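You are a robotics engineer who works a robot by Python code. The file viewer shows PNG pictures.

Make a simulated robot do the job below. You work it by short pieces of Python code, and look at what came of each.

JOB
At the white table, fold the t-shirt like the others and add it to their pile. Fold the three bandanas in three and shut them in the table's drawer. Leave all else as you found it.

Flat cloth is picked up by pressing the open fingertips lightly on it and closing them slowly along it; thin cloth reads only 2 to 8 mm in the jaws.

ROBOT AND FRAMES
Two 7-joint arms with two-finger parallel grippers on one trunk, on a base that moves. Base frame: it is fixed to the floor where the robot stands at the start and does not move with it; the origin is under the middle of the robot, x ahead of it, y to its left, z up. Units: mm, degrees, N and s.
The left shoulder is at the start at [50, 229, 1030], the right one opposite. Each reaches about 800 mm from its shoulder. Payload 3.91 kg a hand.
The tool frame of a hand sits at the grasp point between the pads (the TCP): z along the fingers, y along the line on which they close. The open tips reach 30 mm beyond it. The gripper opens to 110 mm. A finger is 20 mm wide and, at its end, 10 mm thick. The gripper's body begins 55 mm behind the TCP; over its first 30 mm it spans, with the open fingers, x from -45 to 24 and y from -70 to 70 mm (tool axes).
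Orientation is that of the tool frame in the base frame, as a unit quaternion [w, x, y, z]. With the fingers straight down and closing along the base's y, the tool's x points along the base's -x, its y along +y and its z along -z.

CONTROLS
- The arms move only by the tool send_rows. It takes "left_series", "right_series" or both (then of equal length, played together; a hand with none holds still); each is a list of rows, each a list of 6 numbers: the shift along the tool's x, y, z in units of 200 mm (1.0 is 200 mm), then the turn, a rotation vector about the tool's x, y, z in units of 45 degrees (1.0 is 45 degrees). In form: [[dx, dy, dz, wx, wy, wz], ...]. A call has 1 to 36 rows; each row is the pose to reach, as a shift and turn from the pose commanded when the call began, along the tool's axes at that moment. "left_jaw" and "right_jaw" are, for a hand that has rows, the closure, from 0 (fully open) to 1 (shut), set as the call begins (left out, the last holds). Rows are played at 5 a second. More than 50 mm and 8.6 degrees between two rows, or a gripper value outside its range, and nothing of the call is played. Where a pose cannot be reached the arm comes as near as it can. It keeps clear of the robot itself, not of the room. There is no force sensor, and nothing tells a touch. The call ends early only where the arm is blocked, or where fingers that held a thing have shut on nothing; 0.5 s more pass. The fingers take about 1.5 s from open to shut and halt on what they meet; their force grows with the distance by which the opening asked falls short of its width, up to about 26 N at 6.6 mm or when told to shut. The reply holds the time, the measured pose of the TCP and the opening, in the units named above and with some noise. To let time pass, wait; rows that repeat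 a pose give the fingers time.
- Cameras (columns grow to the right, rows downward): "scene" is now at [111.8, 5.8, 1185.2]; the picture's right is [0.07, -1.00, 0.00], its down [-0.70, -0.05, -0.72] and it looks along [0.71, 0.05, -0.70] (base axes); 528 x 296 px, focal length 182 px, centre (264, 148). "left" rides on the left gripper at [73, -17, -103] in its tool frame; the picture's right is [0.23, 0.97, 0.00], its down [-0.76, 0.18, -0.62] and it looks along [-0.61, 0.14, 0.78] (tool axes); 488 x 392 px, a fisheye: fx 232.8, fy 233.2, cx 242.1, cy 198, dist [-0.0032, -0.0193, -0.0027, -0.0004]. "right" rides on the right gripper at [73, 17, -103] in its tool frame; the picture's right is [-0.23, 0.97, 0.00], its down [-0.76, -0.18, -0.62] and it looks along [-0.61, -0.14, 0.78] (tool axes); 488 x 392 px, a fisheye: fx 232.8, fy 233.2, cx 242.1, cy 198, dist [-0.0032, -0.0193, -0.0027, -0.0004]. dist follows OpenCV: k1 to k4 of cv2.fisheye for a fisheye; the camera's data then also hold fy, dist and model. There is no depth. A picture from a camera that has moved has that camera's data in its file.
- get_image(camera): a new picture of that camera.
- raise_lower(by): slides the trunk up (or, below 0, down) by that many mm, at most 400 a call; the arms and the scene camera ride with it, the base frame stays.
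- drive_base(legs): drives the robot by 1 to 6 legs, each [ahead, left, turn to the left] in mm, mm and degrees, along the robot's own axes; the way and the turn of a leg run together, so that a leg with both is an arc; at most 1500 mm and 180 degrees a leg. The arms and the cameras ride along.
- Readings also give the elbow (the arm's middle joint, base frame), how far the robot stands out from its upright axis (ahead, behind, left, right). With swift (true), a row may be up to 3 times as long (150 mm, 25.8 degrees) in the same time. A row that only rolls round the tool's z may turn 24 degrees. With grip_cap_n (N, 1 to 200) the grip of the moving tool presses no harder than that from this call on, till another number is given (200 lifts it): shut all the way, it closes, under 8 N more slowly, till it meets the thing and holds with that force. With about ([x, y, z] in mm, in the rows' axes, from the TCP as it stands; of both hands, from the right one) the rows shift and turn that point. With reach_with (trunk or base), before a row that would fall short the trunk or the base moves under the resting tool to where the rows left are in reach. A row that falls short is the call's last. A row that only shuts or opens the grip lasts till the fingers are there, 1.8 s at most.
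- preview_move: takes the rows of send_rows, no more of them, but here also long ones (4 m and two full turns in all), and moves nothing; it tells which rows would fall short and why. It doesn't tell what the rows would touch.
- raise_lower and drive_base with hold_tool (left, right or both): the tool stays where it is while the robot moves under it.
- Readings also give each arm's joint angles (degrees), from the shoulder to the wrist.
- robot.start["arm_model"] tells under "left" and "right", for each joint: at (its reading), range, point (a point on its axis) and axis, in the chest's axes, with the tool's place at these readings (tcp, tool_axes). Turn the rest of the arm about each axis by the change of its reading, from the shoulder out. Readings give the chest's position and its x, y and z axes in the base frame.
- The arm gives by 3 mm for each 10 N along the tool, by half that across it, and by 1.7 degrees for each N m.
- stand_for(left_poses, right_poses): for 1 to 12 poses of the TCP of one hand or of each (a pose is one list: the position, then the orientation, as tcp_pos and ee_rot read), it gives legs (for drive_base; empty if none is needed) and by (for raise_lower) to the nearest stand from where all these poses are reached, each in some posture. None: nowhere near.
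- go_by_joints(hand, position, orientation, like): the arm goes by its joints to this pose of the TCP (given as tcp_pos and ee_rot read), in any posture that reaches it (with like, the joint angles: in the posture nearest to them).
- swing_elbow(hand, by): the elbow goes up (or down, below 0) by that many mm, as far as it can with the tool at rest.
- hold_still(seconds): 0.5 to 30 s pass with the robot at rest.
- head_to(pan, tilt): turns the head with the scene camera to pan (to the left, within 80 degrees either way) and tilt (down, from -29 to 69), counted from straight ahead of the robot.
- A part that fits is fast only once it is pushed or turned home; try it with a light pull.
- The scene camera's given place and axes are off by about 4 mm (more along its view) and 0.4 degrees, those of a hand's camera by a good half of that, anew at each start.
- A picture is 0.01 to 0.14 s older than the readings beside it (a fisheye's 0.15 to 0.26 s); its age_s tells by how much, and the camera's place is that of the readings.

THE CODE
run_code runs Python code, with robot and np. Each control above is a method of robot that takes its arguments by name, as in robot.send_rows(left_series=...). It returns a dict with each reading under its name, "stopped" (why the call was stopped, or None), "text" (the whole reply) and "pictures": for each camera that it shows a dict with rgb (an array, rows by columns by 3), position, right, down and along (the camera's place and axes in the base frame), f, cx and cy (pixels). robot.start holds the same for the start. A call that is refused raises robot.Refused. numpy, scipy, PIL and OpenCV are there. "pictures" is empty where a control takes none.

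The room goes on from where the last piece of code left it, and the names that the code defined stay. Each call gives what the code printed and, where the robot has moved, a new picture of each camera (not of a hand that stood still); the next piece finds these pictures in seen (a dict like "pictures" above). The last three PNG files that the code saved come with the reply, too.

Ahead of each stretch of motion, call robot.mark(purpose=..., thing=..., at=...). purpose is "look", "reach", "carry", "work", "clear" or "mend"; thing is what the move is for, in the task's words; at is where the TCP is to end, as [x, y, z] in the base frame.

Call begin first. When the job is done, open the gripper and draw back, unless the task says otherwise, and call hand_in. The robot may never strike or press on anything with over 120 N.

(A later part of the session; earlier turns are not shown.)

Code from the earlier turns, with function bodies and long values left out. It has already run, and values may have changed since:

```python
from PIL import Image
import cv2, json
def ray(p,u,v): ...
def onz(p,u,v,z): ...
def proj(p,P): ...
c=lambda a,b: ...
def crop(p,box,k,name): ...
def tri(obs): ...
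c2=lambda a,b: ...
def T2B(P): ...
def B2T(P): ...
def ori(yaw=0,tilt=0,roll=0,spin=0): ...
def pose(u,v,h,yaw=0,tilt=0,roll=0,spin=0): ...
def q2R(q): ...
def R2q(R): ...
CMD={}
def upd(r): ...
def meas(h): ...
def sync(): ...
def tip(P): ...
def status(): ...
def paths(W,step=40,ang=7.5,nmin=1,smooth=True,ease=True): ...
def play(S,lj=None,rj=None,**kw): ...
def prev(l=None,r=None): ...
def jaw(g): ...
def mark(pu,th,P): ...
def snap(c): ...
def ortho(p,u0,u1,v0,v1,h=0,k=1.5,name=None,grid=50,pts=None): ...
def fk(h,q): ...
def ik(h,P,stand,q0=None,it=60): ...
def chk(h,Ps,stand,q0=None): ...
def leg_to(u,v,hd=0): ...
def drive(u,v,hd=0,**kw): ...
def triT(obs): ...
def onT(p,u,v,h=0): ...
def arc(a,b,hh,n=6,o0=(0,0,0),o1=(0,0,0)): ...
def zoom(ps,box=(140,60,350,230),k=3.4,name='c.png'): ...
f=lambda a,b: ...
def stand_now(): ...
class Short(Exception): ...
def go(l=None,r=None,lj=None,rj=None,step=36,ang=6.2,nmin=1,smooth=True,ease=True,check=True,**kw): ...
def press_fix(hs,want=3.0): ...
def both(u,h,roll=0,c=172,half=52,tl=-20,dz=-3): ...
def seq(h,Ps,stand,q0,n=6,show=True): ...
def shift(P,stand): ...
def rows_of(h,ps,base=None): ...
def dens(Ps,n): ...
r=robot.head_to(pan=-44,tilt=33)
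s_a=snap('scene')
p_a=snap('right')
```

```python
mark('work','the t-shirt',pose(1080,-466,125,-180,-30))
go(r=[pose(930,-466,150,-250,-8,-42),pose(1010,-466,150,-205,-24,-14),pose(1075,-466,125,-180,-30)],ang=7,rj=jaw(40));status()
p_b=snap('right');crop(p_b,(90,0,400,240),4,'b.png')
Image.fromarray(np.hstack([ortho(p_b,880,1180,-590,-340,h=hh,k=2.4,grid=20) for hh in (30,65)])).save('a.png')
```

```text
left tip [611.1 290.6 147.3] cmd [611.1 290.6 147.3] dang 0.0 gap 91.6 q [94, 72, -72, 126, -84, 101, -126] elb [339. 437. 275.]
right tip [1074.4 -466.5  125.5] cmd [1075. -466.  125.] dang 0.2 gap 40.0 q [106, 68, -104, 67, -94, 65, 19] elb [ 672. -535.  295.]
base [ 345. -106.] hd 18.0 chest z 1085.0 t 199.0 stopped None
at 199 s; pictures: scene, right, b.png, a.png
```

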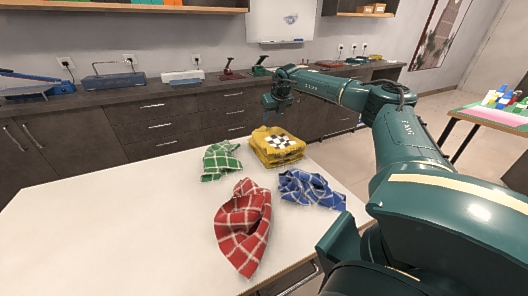

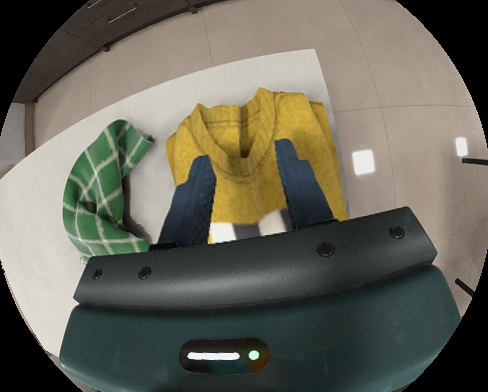

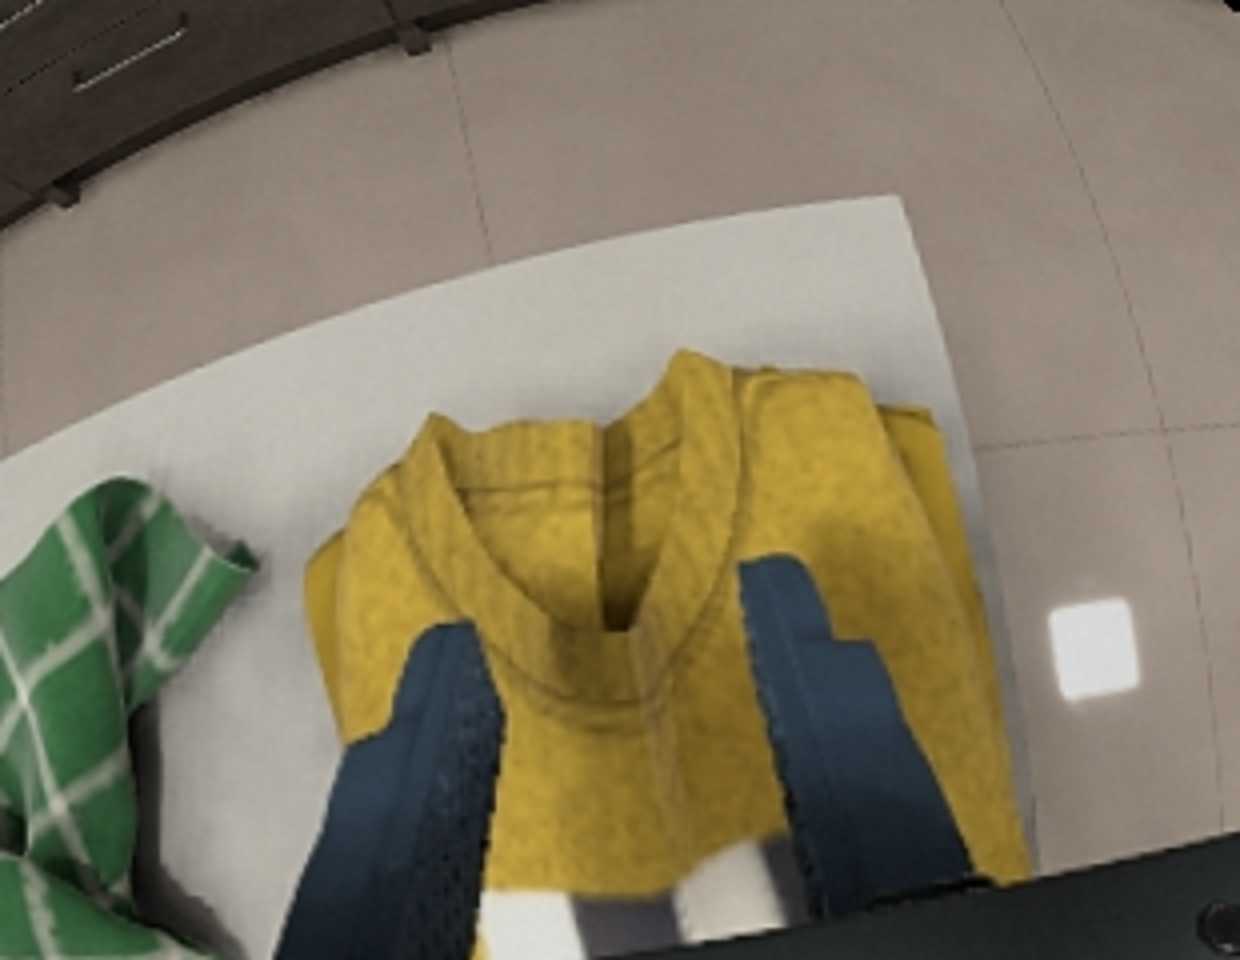

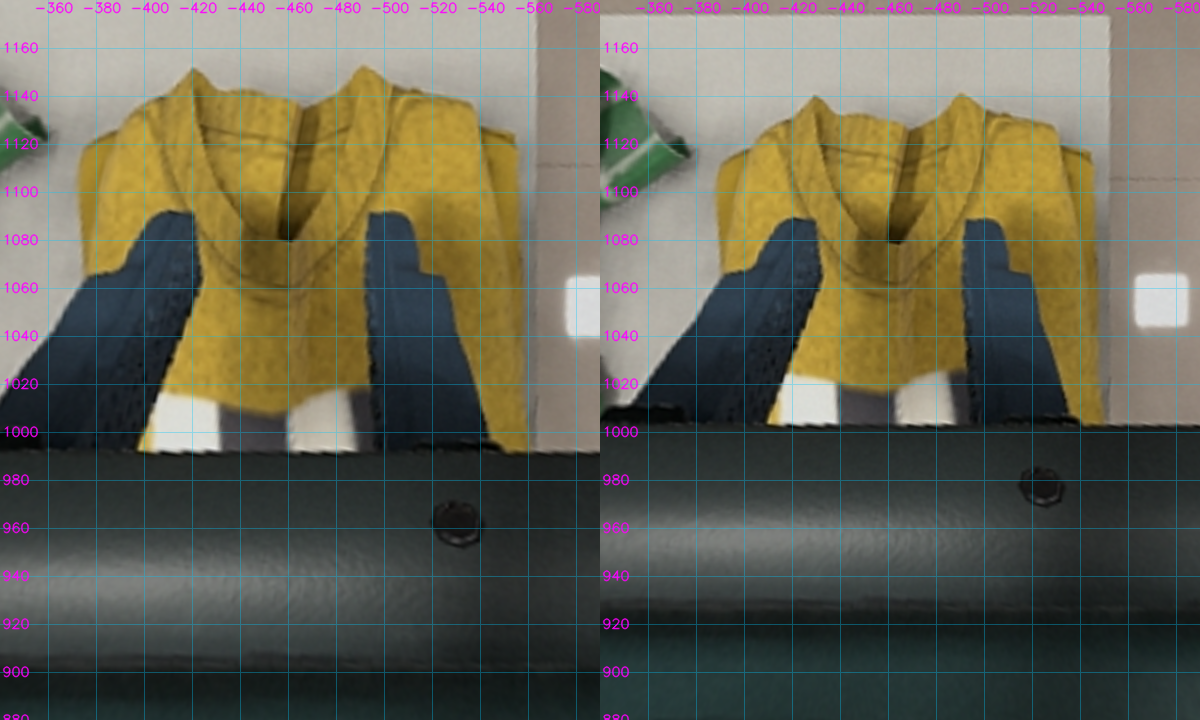

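```python
go(r=[pose(1100,-465,85,-180,-30),pose(1100,-465,30,-180,-30)],rj=jaw(52),step=[20,14]);status()
p_a=snap('right')
go(r=CMD['right'],rj=jaw(76),nmin=2);go(r=CMD['right'],rj=jaw(98),nmin=2);status()
p_b=snap('right');zoom([p_a,p_b],box=(60,0,420,250),k=2)
```

```text
!! t: 200.8
left_tcp_pos: [501.4, 443.9, 1001.3]
left_ee_rot: [0.081, -0.292, 0.952, 0.028]
left_finger_gap: 91.6
left_joint angles: [94.0, 72.3, -72.6, 125.8, -84.6, 101.3, -126.0]
left_elbow: [206.1, 512.9, 1099.0]
right_tcp_pos: [1170.1, -150.2, 898.3]
right_ee_rot: [-0.042, 0.954, 0.128, 0.268]
right_finger_gap: 51.8
right_joint angles: [94.4, 63.2, -103.5, 59.1, -91.2, 52.4, 16.7]
right_elbow: [808.3, -305.9, 1093.0]
right joints allow a turn about the tool's z of: [150.0, -180.0]
trunk travel left (down, up): [-306.0, 197.0]
robot x, y, heading: [360.6, -8.0, 33.9]
stands out: [630.0, 300.0, 590.0, 620.0]
chest position: [356.4, -7.5, 1085.5]
chest axes: [[0.8313, 0.5558, 0.0033], [-0.5558, 0.8313, -0.0025], [-0.0042, 0.0002, 1.0]]
head pan, tilt: [-44.1, 32.9]
left tip [608.6 291.3 147.7] cmd [611.1 290.6 147.3] dang 0.4 gap 91.6 q [94, 72, -73, 126, -85, 101, -126] elb [339. 437. 275.]
right tip [1099.8 -464.8   48.7] cmd [1100. -465.   30.] dang 1.7 gap 51.8 q [94, 63, -104, 59, -91, 52, 17] elb [ 694. -516.  269.]
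base [ 345. -106.] hd 18.0 chest z 1085.5 t 200.8 stopped None
!! t: 203.1
left_tcp_pos: [501.7, 444.3, 1001.4]
left_ee_rot: [0.08, -0.292, 0.953, 0.028]
left_finger_gap: 91.6
left_joint angles: [94.1, 72.3, -72.5, 125.7, -84.5, 101.4, -126.0]
left_elbow: [206.1, 512.9, 1099.0]
right_tcp_pos: [1170.4, -147.3, 897.7]
right_ee_rot: [-0.04, 0.953, 0.134, 0.268]
right_finger_gap: 73.8
right_joint angles: [94.4, 63.1, -103.6, 59.3, -91.6, 52.3, 16.6]
right_elbow: [808.1, -305.0, 1091.9]
right joints allow a turn about the tool's z of: [150.0, -180.0]
trunk travel left (down, up): [-306.0, 197.0]
robot x, y, heading: [360.7, -7.9, 33.9]
stands out: [630.0, 300.0, 590.0, 620.0]
chest position: [357.0, -7.3, 1085.1]
chest axes: [[0.8311, 0.5561, 0.0026], [-0.5561, 0.8311, -0.0025], [-0.0035, 0.0007, 1.0]]
head pan, tilt: [-44.1, 32.9]
!! t: 204.1
left_tcp_pos: [501.6, 444.4, 1001.3]
left_ee_rot: [0.08, -0.292, 0.953, 0.028]
left_finger_gap: 91.6
left_joint angles: [94.1, 72.3, -72.5, 125.7, -84.5, 101.4, -126.0]
left_elbow: [206.1, 512.9, 1099.0]
right_tcp_pos: [1170.2, -145.6, 897.0]
right_ee_rot: [-0.038, 0.953, 0.136, 0.269]
right_finger_gap: 95.0
right_joint angles: [94.4, 62.9, -103.7, 59.6, -92.1, 52.2, 17.1]
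right_elbow: [808.9, -303.9, 1091.9]
right joints allow a turn about the tool's z of: [150.0, -180.0]
trunk travel left (down, up): [-306.0, 197.0]
robot x, y, heading: [360.7, -7.9, 33.9]
stands out: [640.0, 300.0, 590.0, 630.0]
chest position: [357.0, -7.1, 1085.1]
chest axes: [[0.8311, 0.5561, 0.0024], [-0.5561, 0.8311, -0.0028], [-0.0035, 0.001, 1.0]]
head pan, tilt: [-44.1, 32.9]
left tip [608.9 291.7 147.7] cmd [611.1 290.6 147.3] dang 0.3 gap 91.6 q [94, 72, -72, 126, -84, 101, -126] elb [339. 437. 275.]
right tip [1101.2 -460.5   47.4] cmd [1100. -465.   30.] dang 1.6 gap 95.0 q [94, 63, -104, 60, -92, 52, 17] elb [ 695. -514.  268.]
base [ 345. -106.] hd 18.0 chest z 1085.1 t 204.1 stopped None
at 205 s; pictures: scene, right, c.png
```

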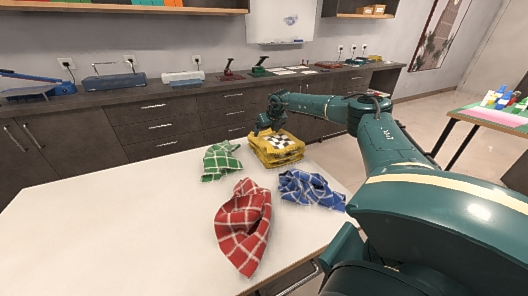

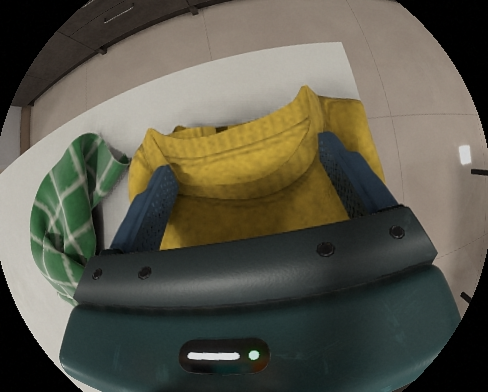

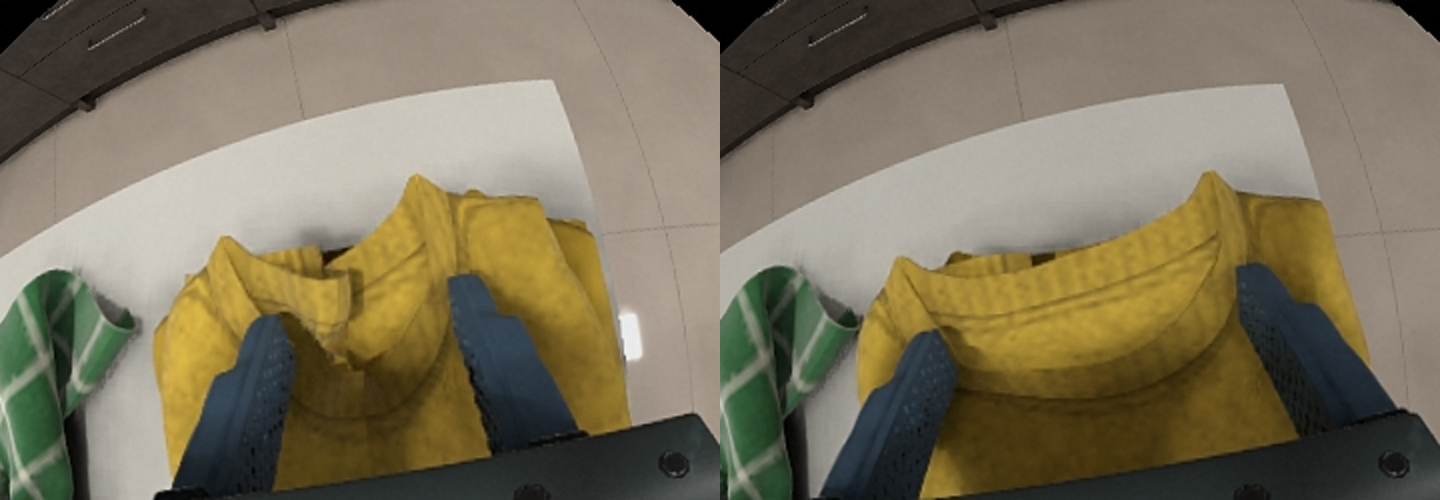

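```python
mark('clear','the t-shirt',pose(1085,-466,150,-180,-30))
go(r=[pose(1101,-462,60,-180,-30),pose(1070,-466,160,-180,-33)],step=[14,30]);status()
p_b=snap('right');crop(p_b,(90,0,400,240),4,'b.png')
s_a=snap('scene');crop(s_a,(220,100,330,180),10,'c.png')
Image.fromarray(np.hstack([ortho(x,880,1180,-590,-340,h=50,k=2.4,grid=20) for x in (p_b,s_a)])).save('a.png')
```

```text
left tip [611.1 290.4 147.8] cmd [611.1 290.6 147.3] dang 0.2 gap 91.6 q [94, 72, -72, 126, -84, 102, -126] elb [339. 437. 274.]
right tip [1069.5 -466.2  160. ] cmd [1070. -466.  160.] dang 0.2 gap 97.8 q [111, 70, -104, 71, -96, 67, 20] elb [ 663. -542.  301.]
base [ 345. -106.] hd 18.0 chest z 1084.0 t 208.6 stopped None
at 209 s; pictures: scene, right, b.png, c.png, a.png
```

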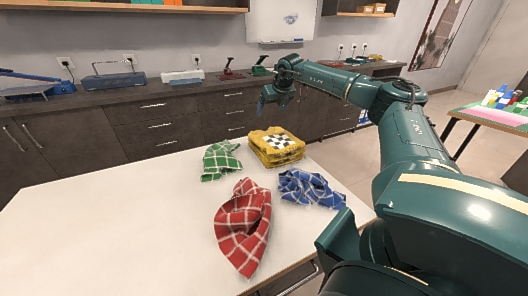

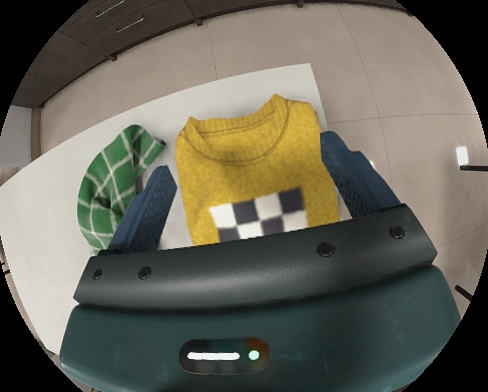

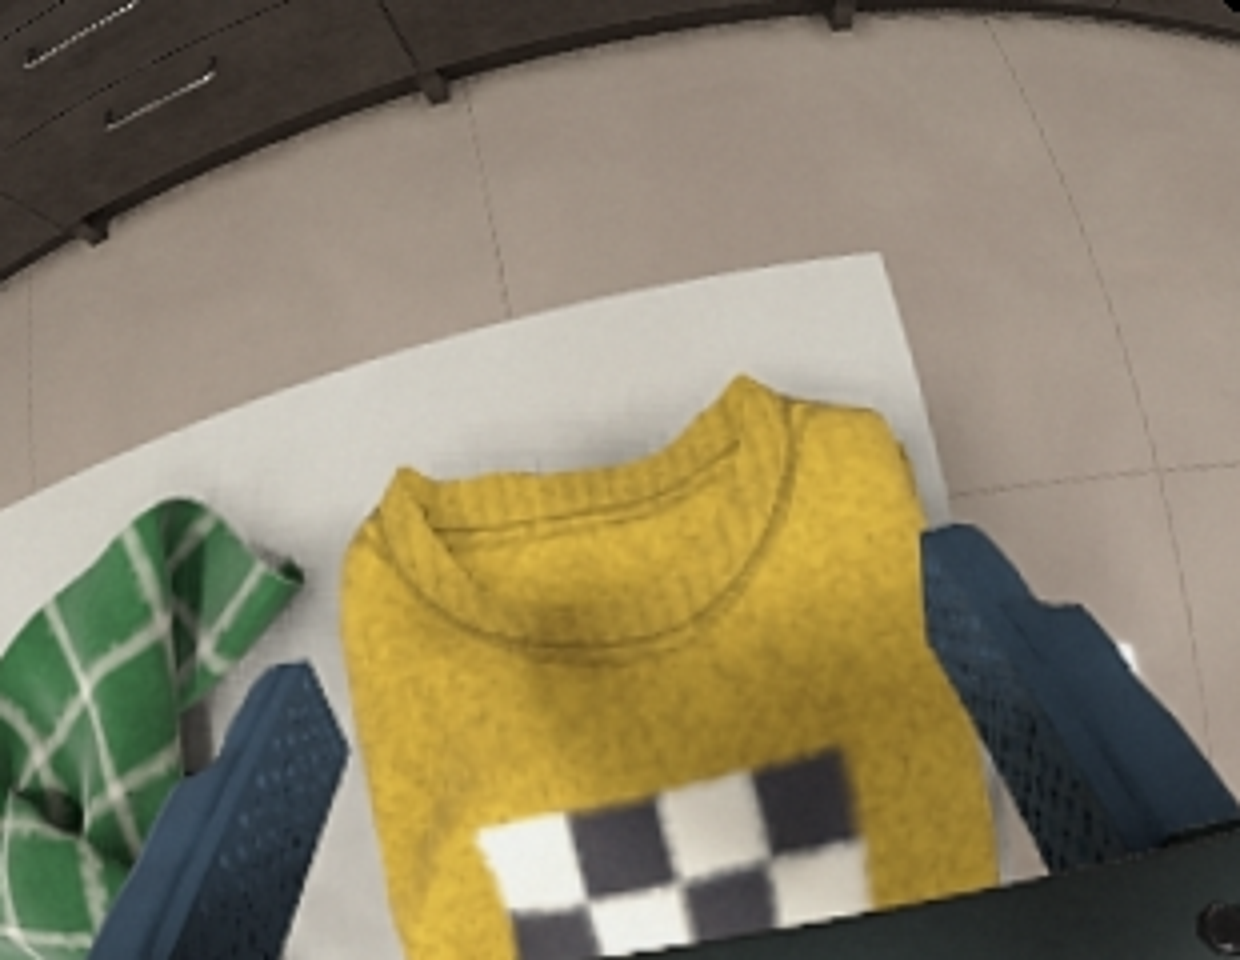

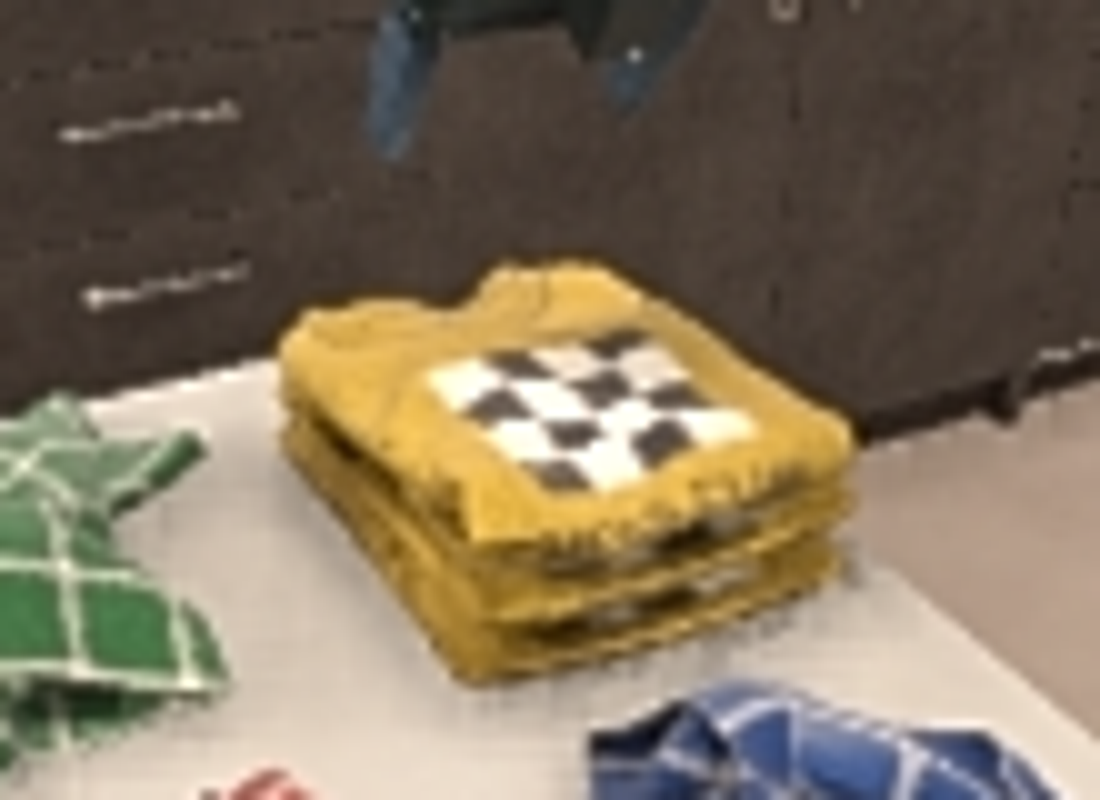

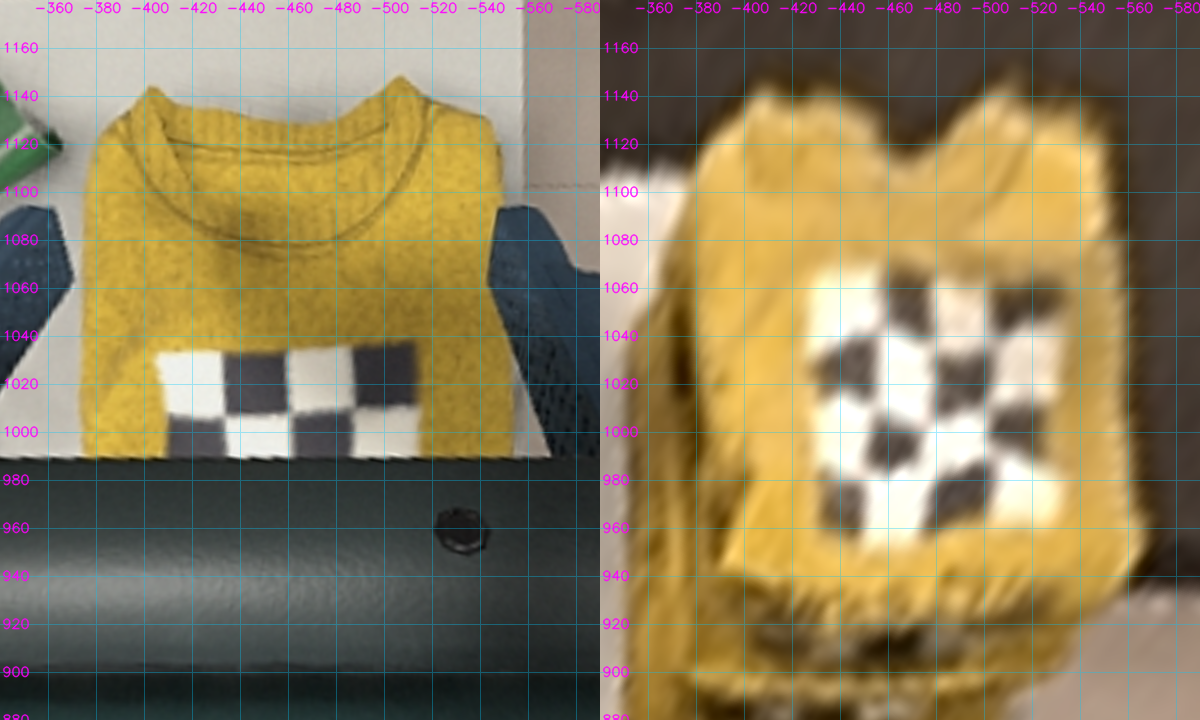

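```python
mark('reach','the red bandana',pose(700,-250,190,-90,0))
go(r=[pose(960,-420,200,-160,-15),pose(850,-370,215,-110,-8)],rj=jaw(40),ang=7);status()
B1=snap('right');Image.fromarray(cv2.resize(B1['rgb'],None,fx=2.5,fy=2.5,interpolation=cv2.INTER_CUBIC)).save('a.png')
ortho(B1,600,1220,-580,-100,h=25,k=2,grid=50,name='b.png')
```

```text
left tip [611.2 290.5 147.6] cmd [611.1 290.6 147.3] dang 0.2 gap 91.6 q [94, 72, -73, 126, -85, 101, -126] elb [339. 437. 276.]
right tip [ 849.2 -369.7  214.6] cmd [ 850. -370.  215.] dang 0.3 gap 39.6 q [122, 77, -95, 100, -74, 107, -26] elb [ 625. -569.  307.]
base [ 345. -106.] hd 18.0 chest z 1086.0 t 211.6 stopped None
at 212 s; pictures: scene, right, a.png, b.png
```

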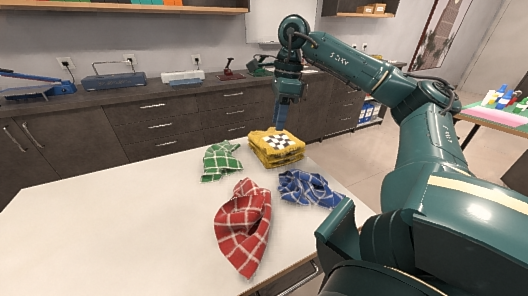

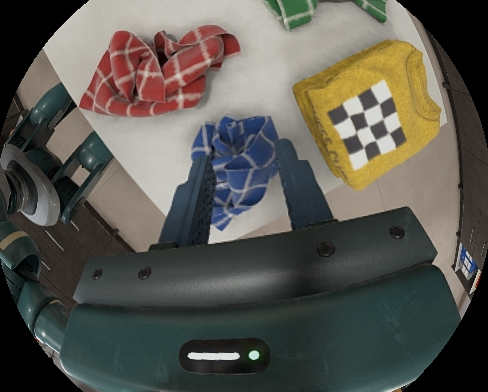

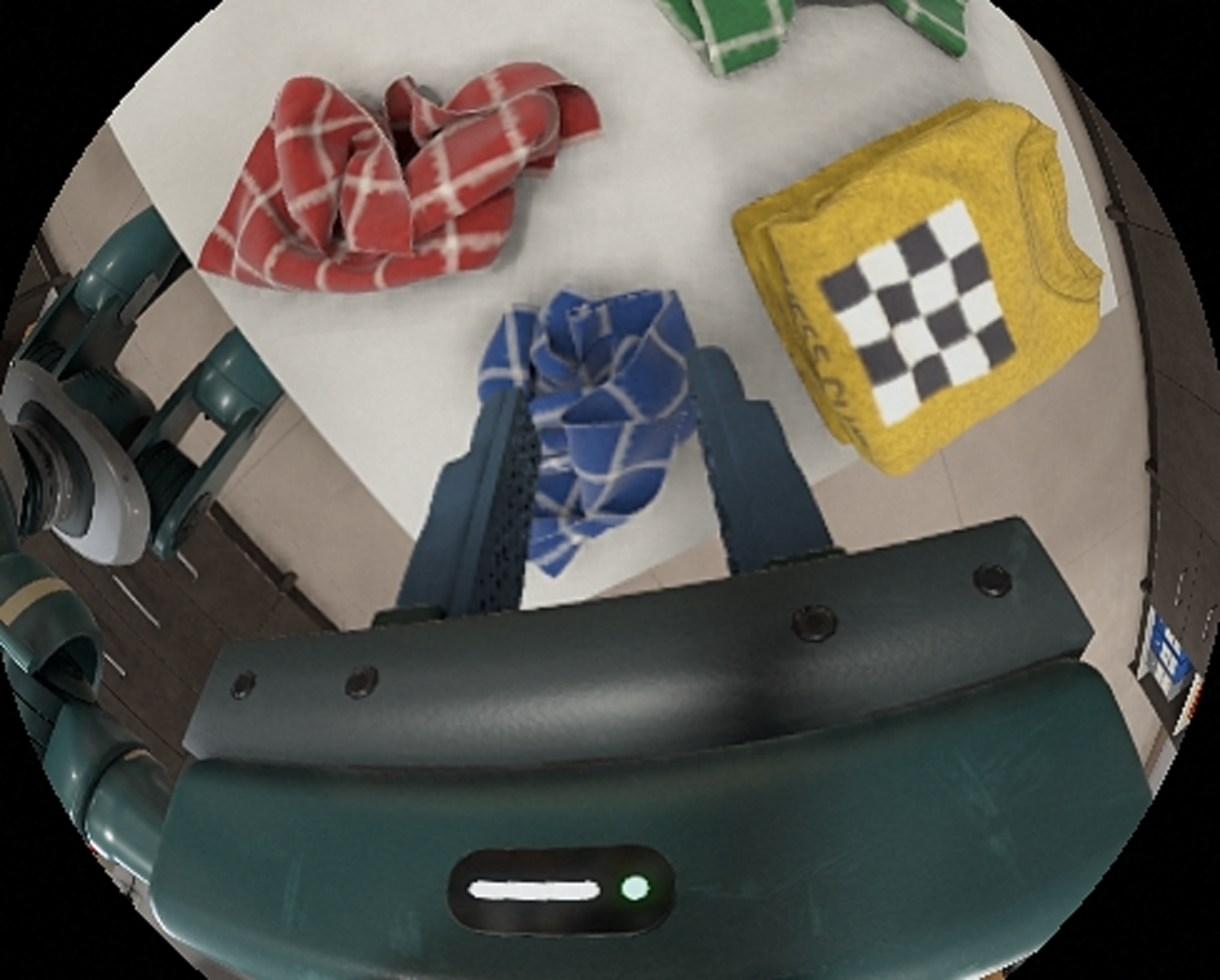

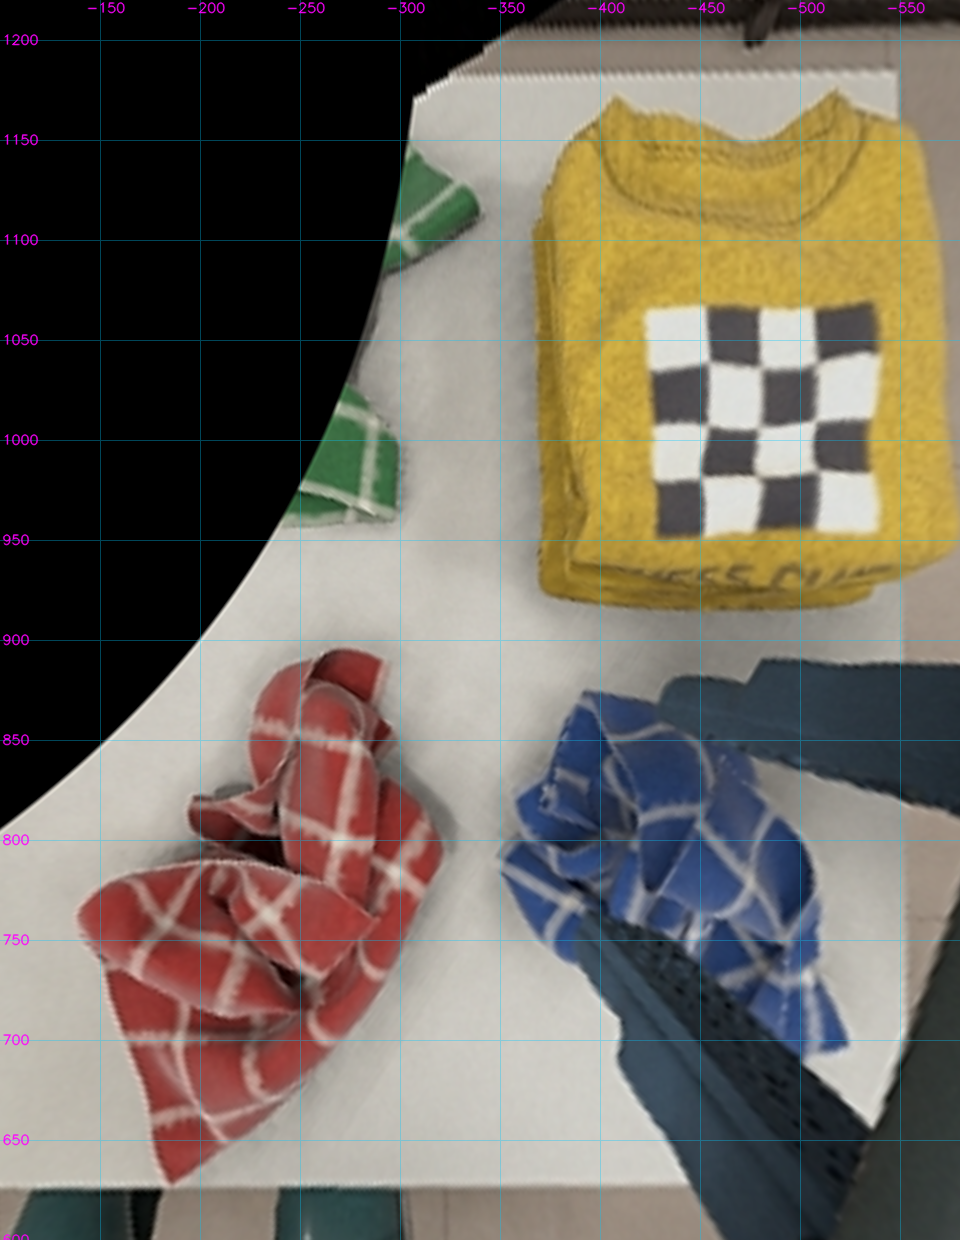

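```python
r=robot.head_to(pan=-32,tilt=50);upd(r)
mark('reach','the red bandana',pose(765,-290,135,-90,-20))
go(l=[pose(640,80,140,30,5),pose(645,-130,120,70,-25)],r=[pose(810,-335,175,-100,-15),pose(770,-300,135,-90,-22)],lj=jaw(40),ang=7);status()
B2=snap('right');B2l=snap('left');B2s=snap('scene')
crop(B2,(60,0,420,240),3,'a.png');crop(B2l,(60,0,420,240),3,'b.png')
```

```text
left tip [ 644.6 -129.3  121.2] cmd [ 645. -130.  120.] dang 0.3 gap 40.3 q [88, 8, -78, 106, -76, 80, -29] elb [609. 244. 259.]
right tip [ 769.9 -299.7  134.3] cmd [ 770. -300.  135.] dang 0.4 gap 39.6 q [113, 91, -97, 123, -68, 86, -37] elb [ 572. -598.  267.]
base [ 345. -106.] hd 18.0 chest z 1086.5 t 216.9 stopped None
at 217 s; pictures: scene, right, left, a.png, b.png
```

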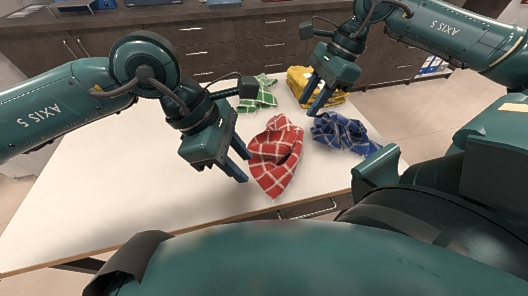

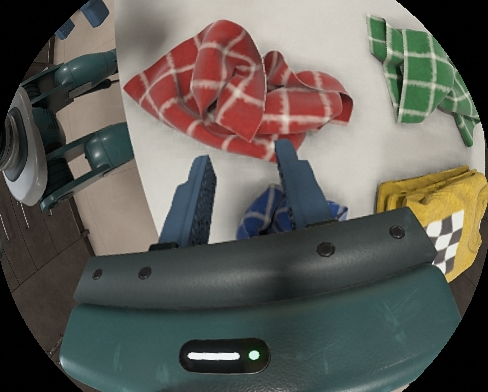

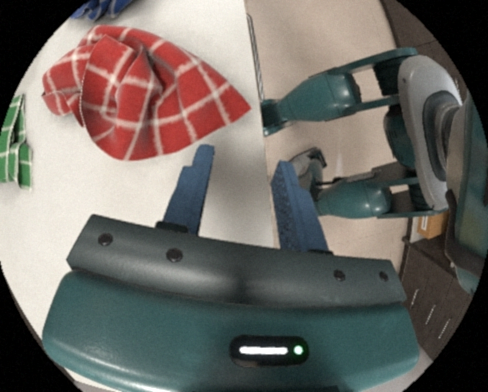

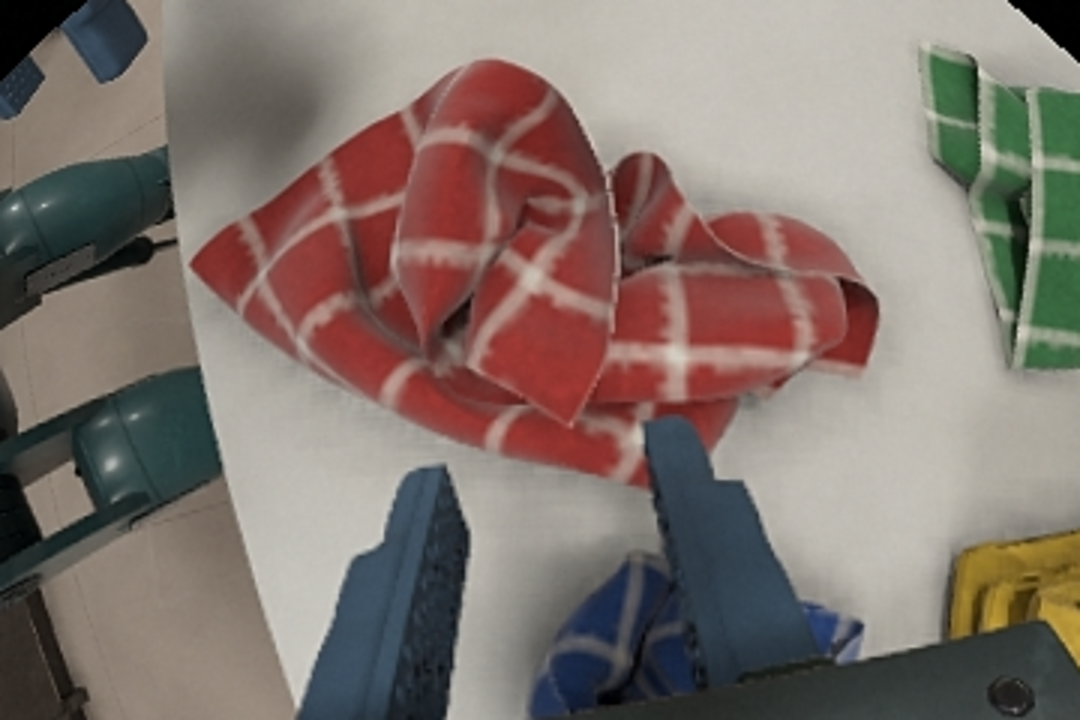

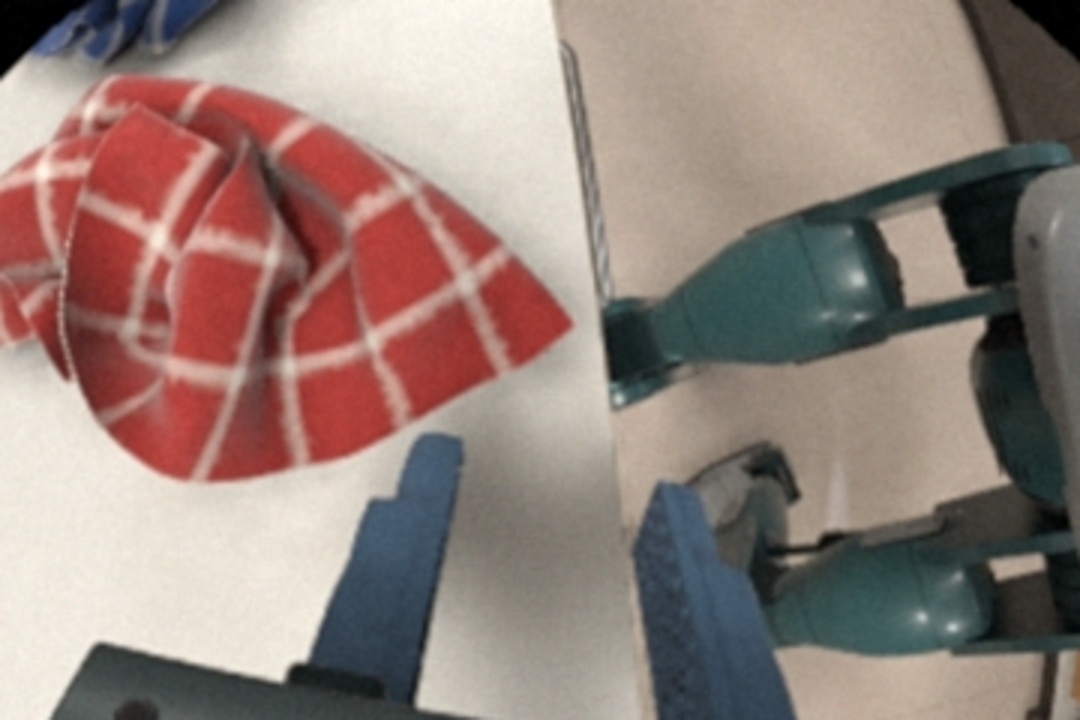

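```python
g=lambda a,b:(60+a/3-.5,b/3-.5)
for n,a,b in [('A',(190,263),(574,323)),('A e1',(243,220),(507,371)),('A e2',(325,158),(405,422)),('A other',(238,310),(503,247)),('A x',(263,281),(465,283)),('B',(570,426),(137,103)),('B e1',(613,315),(82,195)),('B other',(472,368),(218,148)),('B x',(533,277),(160,242)),('B e2',(607,200),(65,310))]:
    print(n,triT([(B2,*g(*a)),(B2l,*g(*b))]))
print('B',triT([(B2,*g(570,426)),(B1,164.5,101.3)]))
print('knee R',triT([(B2,*g(100,450)),(B2l,*g(850,280))]),'knee L',triT([(B2,*g(10,230)),(B2l,*g(960,600))]))
print('hip',triT([(B2,40,170),(B2l,402,85)]))
```

```text
A (array([ 618.1, -176.4,    5.2]), [0.9, 0.9])
A e1 (array([ 644.9, -162.6,   -4.9]), [0.2, 0.2])
A e2 (array([ 688.6, -148.4,   -6. ]), [1.5, 1.5])
A other (array([ 640.8, -209. ,    9.3]), [1.0, 1.0])
A x (array([ 655.5, -198.8,    6.4]), [0.7, 0.7])
B (array([ 770.1, -293.9,   44.3]), [2.2, 2.2])
B e1 (array([ 792.3, -259.7,   48.3]), [2.2, 2.2])
B other (array([ 739.8, -265.5,   33.6]), [1.6, 1.6])
B x (array([ 768.3, -236.7,   27.2]), [1.4, 1.4])
B e2 (array([ 800.9, -217.7,   47.4]), [0.0, 0.0])
B (array([ 772.5, -291.8,   57.6]), [0.1, 0.1])
knee R (array([ 382.8, -219.2, -179.4]), [1.4, 1.4]) knee L (array([ 266. ,   51.5, -219.1]), [1.4, 1.4])
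hip (array([ 314.8, -223. ,  -49.2]), [7.0, 7.0])
at 217 s; pictures: none, as the robot has not moved
```

```python
for n,a,b in [('tube x',(676,358),(45,172)),('roll x',(640,438),(90,112)),('roll 2',(500,430),(195,98))]:
    print(n,triT([(B2,*g(*a)),(B2l,*g(*b))]))
b1=lambda a,b:(a/2.5-.5,b/2.5-.5)
for n,a,b in [('tube x',(676,358),(447,190)),('roll x',(640,438),(452,245)),('B',(570,426),(412,254)),('B e1',(613,315),(400,188)),('B other',(472,368),(347,248)),('Bx',(533,277),(362,185))]:
    print(n,triT([(B2,*g(*a)),(B1,*b1(*b))]))
crop(B2s,(235,100,320,205),10,'a.png')
```

```text
tube x (array([ 810. , -277.8,   49.4]), [1.9, 1.9])
roll x (array([ 793.4, -302.4,   41.4]), [1.5, 1.5])
roll 2 (array([ 746.2, -289.4,   39.4]), [1.0, 1.0])
tube x (array([ 809.9, -276.7,   64.3]), [0.2, 0.2])
roll x (array([ 793.7, -300.6,   58.5]), [0.6, 0.6])
B (array([ 772.7, -291.6,   58.2]), [0.3, 0.3])
B e1 (array([ 793.1, -260.8,   70.8]), [0.3, 0.3])
B other (array([ 746.7, -266. ,   63.1]), [0.7, 0.7])
Bx (array([ 770.9, -240.4,   51.7]), [0.2, 0.2])
at 217 s; pictures: a.png
```

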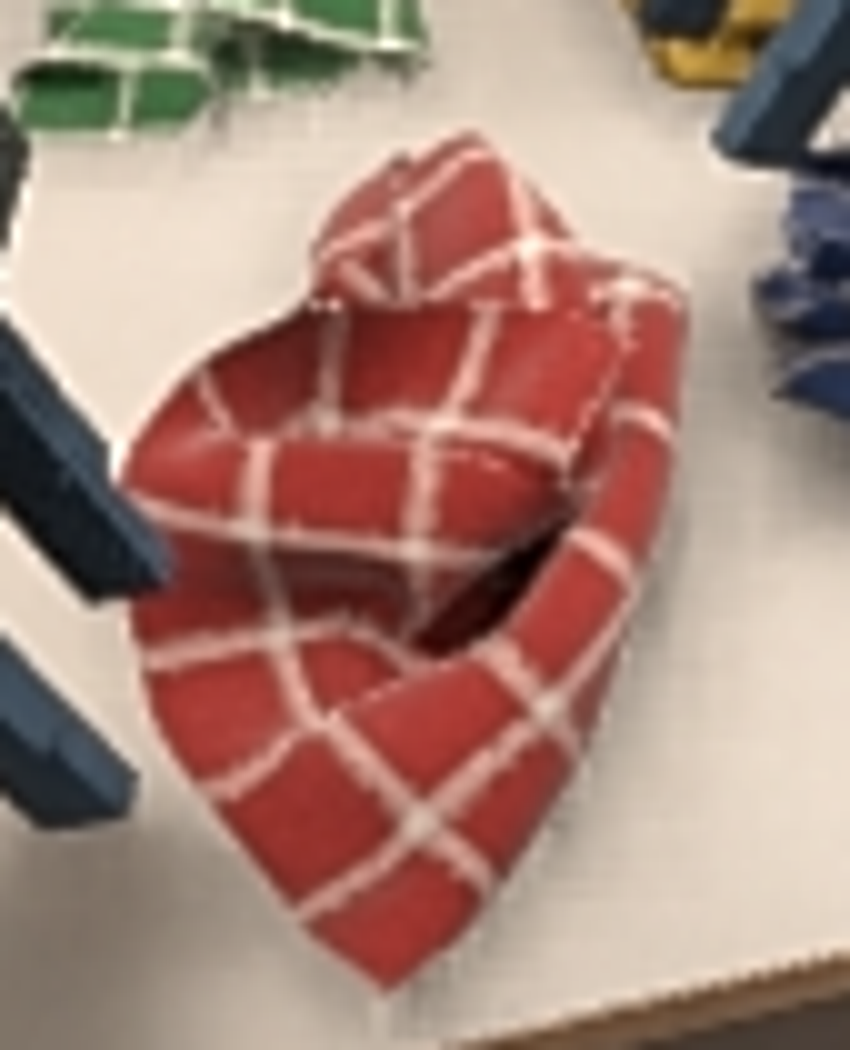

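```python
print('A',triT([(B2,*g(190,263)),(B1,*b1(198,268))]),'C',triT([(B2,*g(862,373)),(B1,*b1(601,136))]))
go(r=[pose(768,-277,90,-90,-25)],rj=jaw(44));status()
B3=snap('right');crop(B3,(130,20,370,200),5,'a.png')
```

```text
A (array([ 638. , -189.5,   37.5]), [1.3, 1.3]) C (array([ 887.9, -293.1,   16.4]), [0.8, 0.8])
left tip [ 644.4 -129.4  121.3] cmd [ 645. -130.  120.] dang 0.3 gap 40.3 q [88, 8, -78, 106, -76, 80, -29] elb [609. 244. 259.]
right tip [ 767.9 -276.8   90.3] cmd [ 768. -277.   90.] dang 0.2 gap 43.6 q [107, 90, -101, 126, -72, 75, -38] elb [ 574. -598.  264.]
base [ 345. -106.] hd 18.0 chest z 1086.5 t 218.5 stopped None
at 219 s; pictures: scene, right, a.png
```

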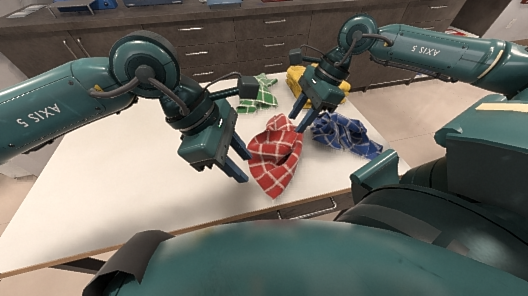

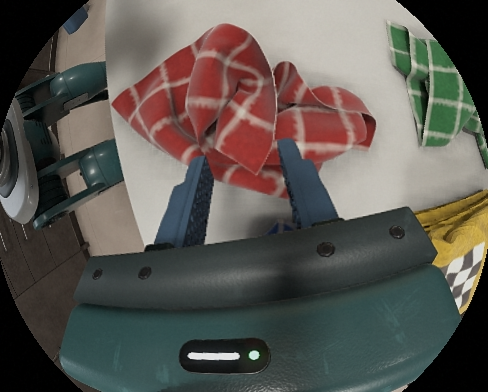

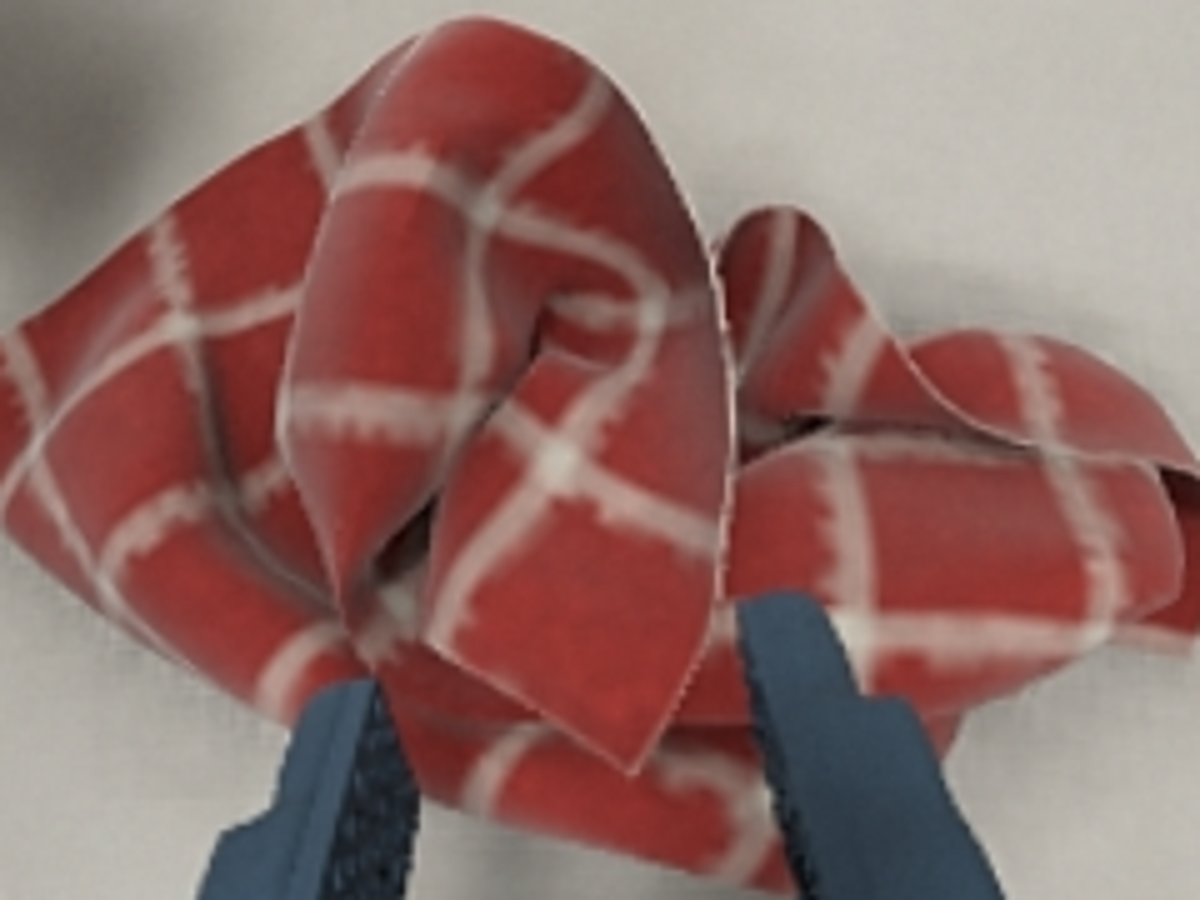

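```python
h3=lambda a,b:(130+a/5-.5,20+b/5-.5);sc=lambda a,b:(235+a/10-.5,100+b/10-.5)
for n,a,b,c_,d in [('B',(632,772),(570,426),(137,103),(625,315)),('B e1',(722,545),(613,315),(82,195),(490,310)),('B other',(430,645),(472,368),(218,148),(570,455)),('Bx',(555,465),(533,277),(160,242),(440,425)),('tube x',(860,635),(676,358),(45,172),(535,245)),('roll2',(490,795),(500,430),(195,98),(610,560))]:
    print(n,triT([(B3,*h3(*a)),(B2,*g(*b))])[0],triT([(B3,*h3(*a)),(B2l,*g(*c_))])[0],triT([(B3,*h3(*a)),(B2s,*sc(*d))]))
```

```text
B [ 772.3 -292.1   53.4] [ 770.3 -294.8   42.9] (array([ 772.4, -292. ,   54.8]), [0.2, 0.2])
B e1 [ 793.8 -258.8   54.3] [ 792.7 -260.    47.6] (array([ 793.8, -259.5,   44.6]), [1.4, 1.4])
B other [ 742.5 -264.9   43.7] [ 739.2 -265.4   34.2] (array([ 740.6, -265.6,   39. ]), [1.0, 1.0])
Bx [ 771.  -241.1   56.7] [ 767.9 -237.2   26.8] (array([ 768.1, -238. ,   29.1]), [1.1, 1.1])
tube x [ 810.2 -276.6   68.1] [ 812.3 -279.    46.7] (array([ 813.2, -278.9,   47.9]), [1.8, 1.8])
roll2 [ 753.6 -287.8   80.2] [ 746.  -292.6   36.9] (array([ 738.2, -292.4,  -12.2]), [7.4, 7.4])
at 219 s; pictures: none, as the robot has not moved
```

```python
mark('reach','the red bandana',pose(767,-272,37,-90,-10))
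go(l=[pose(636,-170,60,125,-12),pose(634,-181,28,148,-8),pose(634,-181,-0.5,148,-8)],r=[pose(767,-274,70,-90,-16),pose(767,-272,55,-90,-10),pose(767,-272,37,-90,-10)],lj=jaw(44),rj=jaw(50),step=[30,20,12],ang=7);status()
zoom([snap('left'),snap('right')],box=(120,40,370,240),k=2.8)
```

```text
left tip [ 633.2 -180.4    0.9] cmd [ 634.  -181.    -0.5] dang 0.1 gap 44.3 q [93, -14, -100, 103, -97, 76, 68] elb [632. 130. 275.]
right tip [ 766.7 -271.9   36.9] cmd [ 767. -272.   37.] dang 0.1 gap 49.6 q [107, 80, -110, 128, -85, 76, -25] elb [ 623. -573.  276.]
base [ 345. -106.] hd 18.0 chest z 1085.8 t 222.2 stopped None
at 222 s; pictures: scene, right, left, c.png
```

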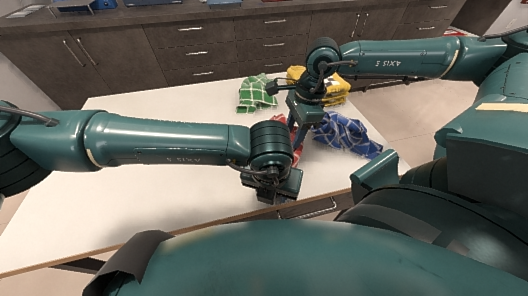

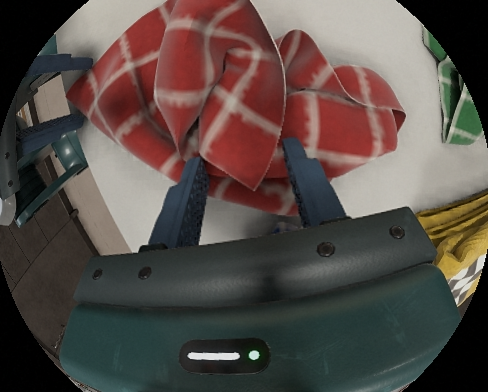

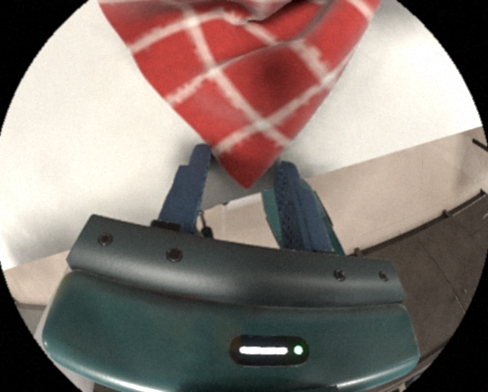

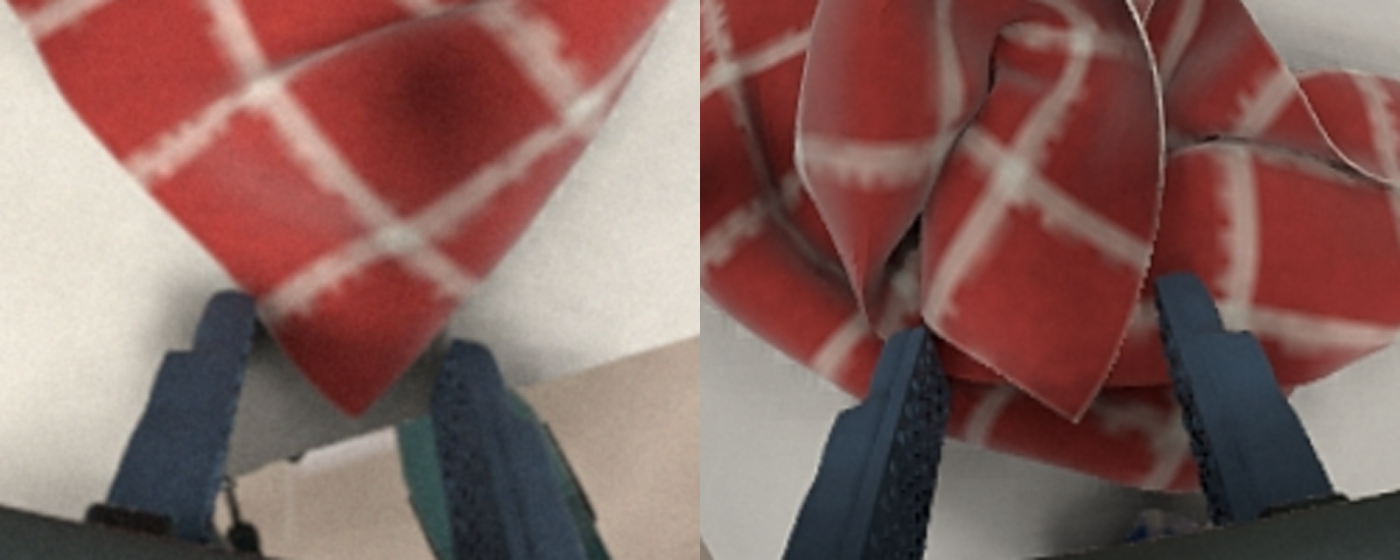

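```python
mark('work','the red bandana',CMD['right'])
go(l=CMD['left'],r=CMD['right'],lj=1,rj=1,nmin=2,grip_cap_n=12);status()
zoom([snap('left'),snap('right')],box=(120,40,370,240),k=2.8)
```

```text
left tip [ 633.1 -180.4    0.9] cmd [ 634.  -181.    -0.5] dang 0.1 gap 2.2 q [93, -14, -100, 103, -97, 76, 68] elb [632. 130. 275.]
right tip [ 766.6 -272.    36.8] cmd [ 767. -272.   37.] dang 0.1 gap 2.2 q [107, 80, -110, 128, -85, 76, -25] elb [ 623. -573.  276.]
base [ 345. -106.] hd 18.0 chest z 1085.8 t 225.3 stopped None
at 225 s; pictures: scene, right, left, c.png
```

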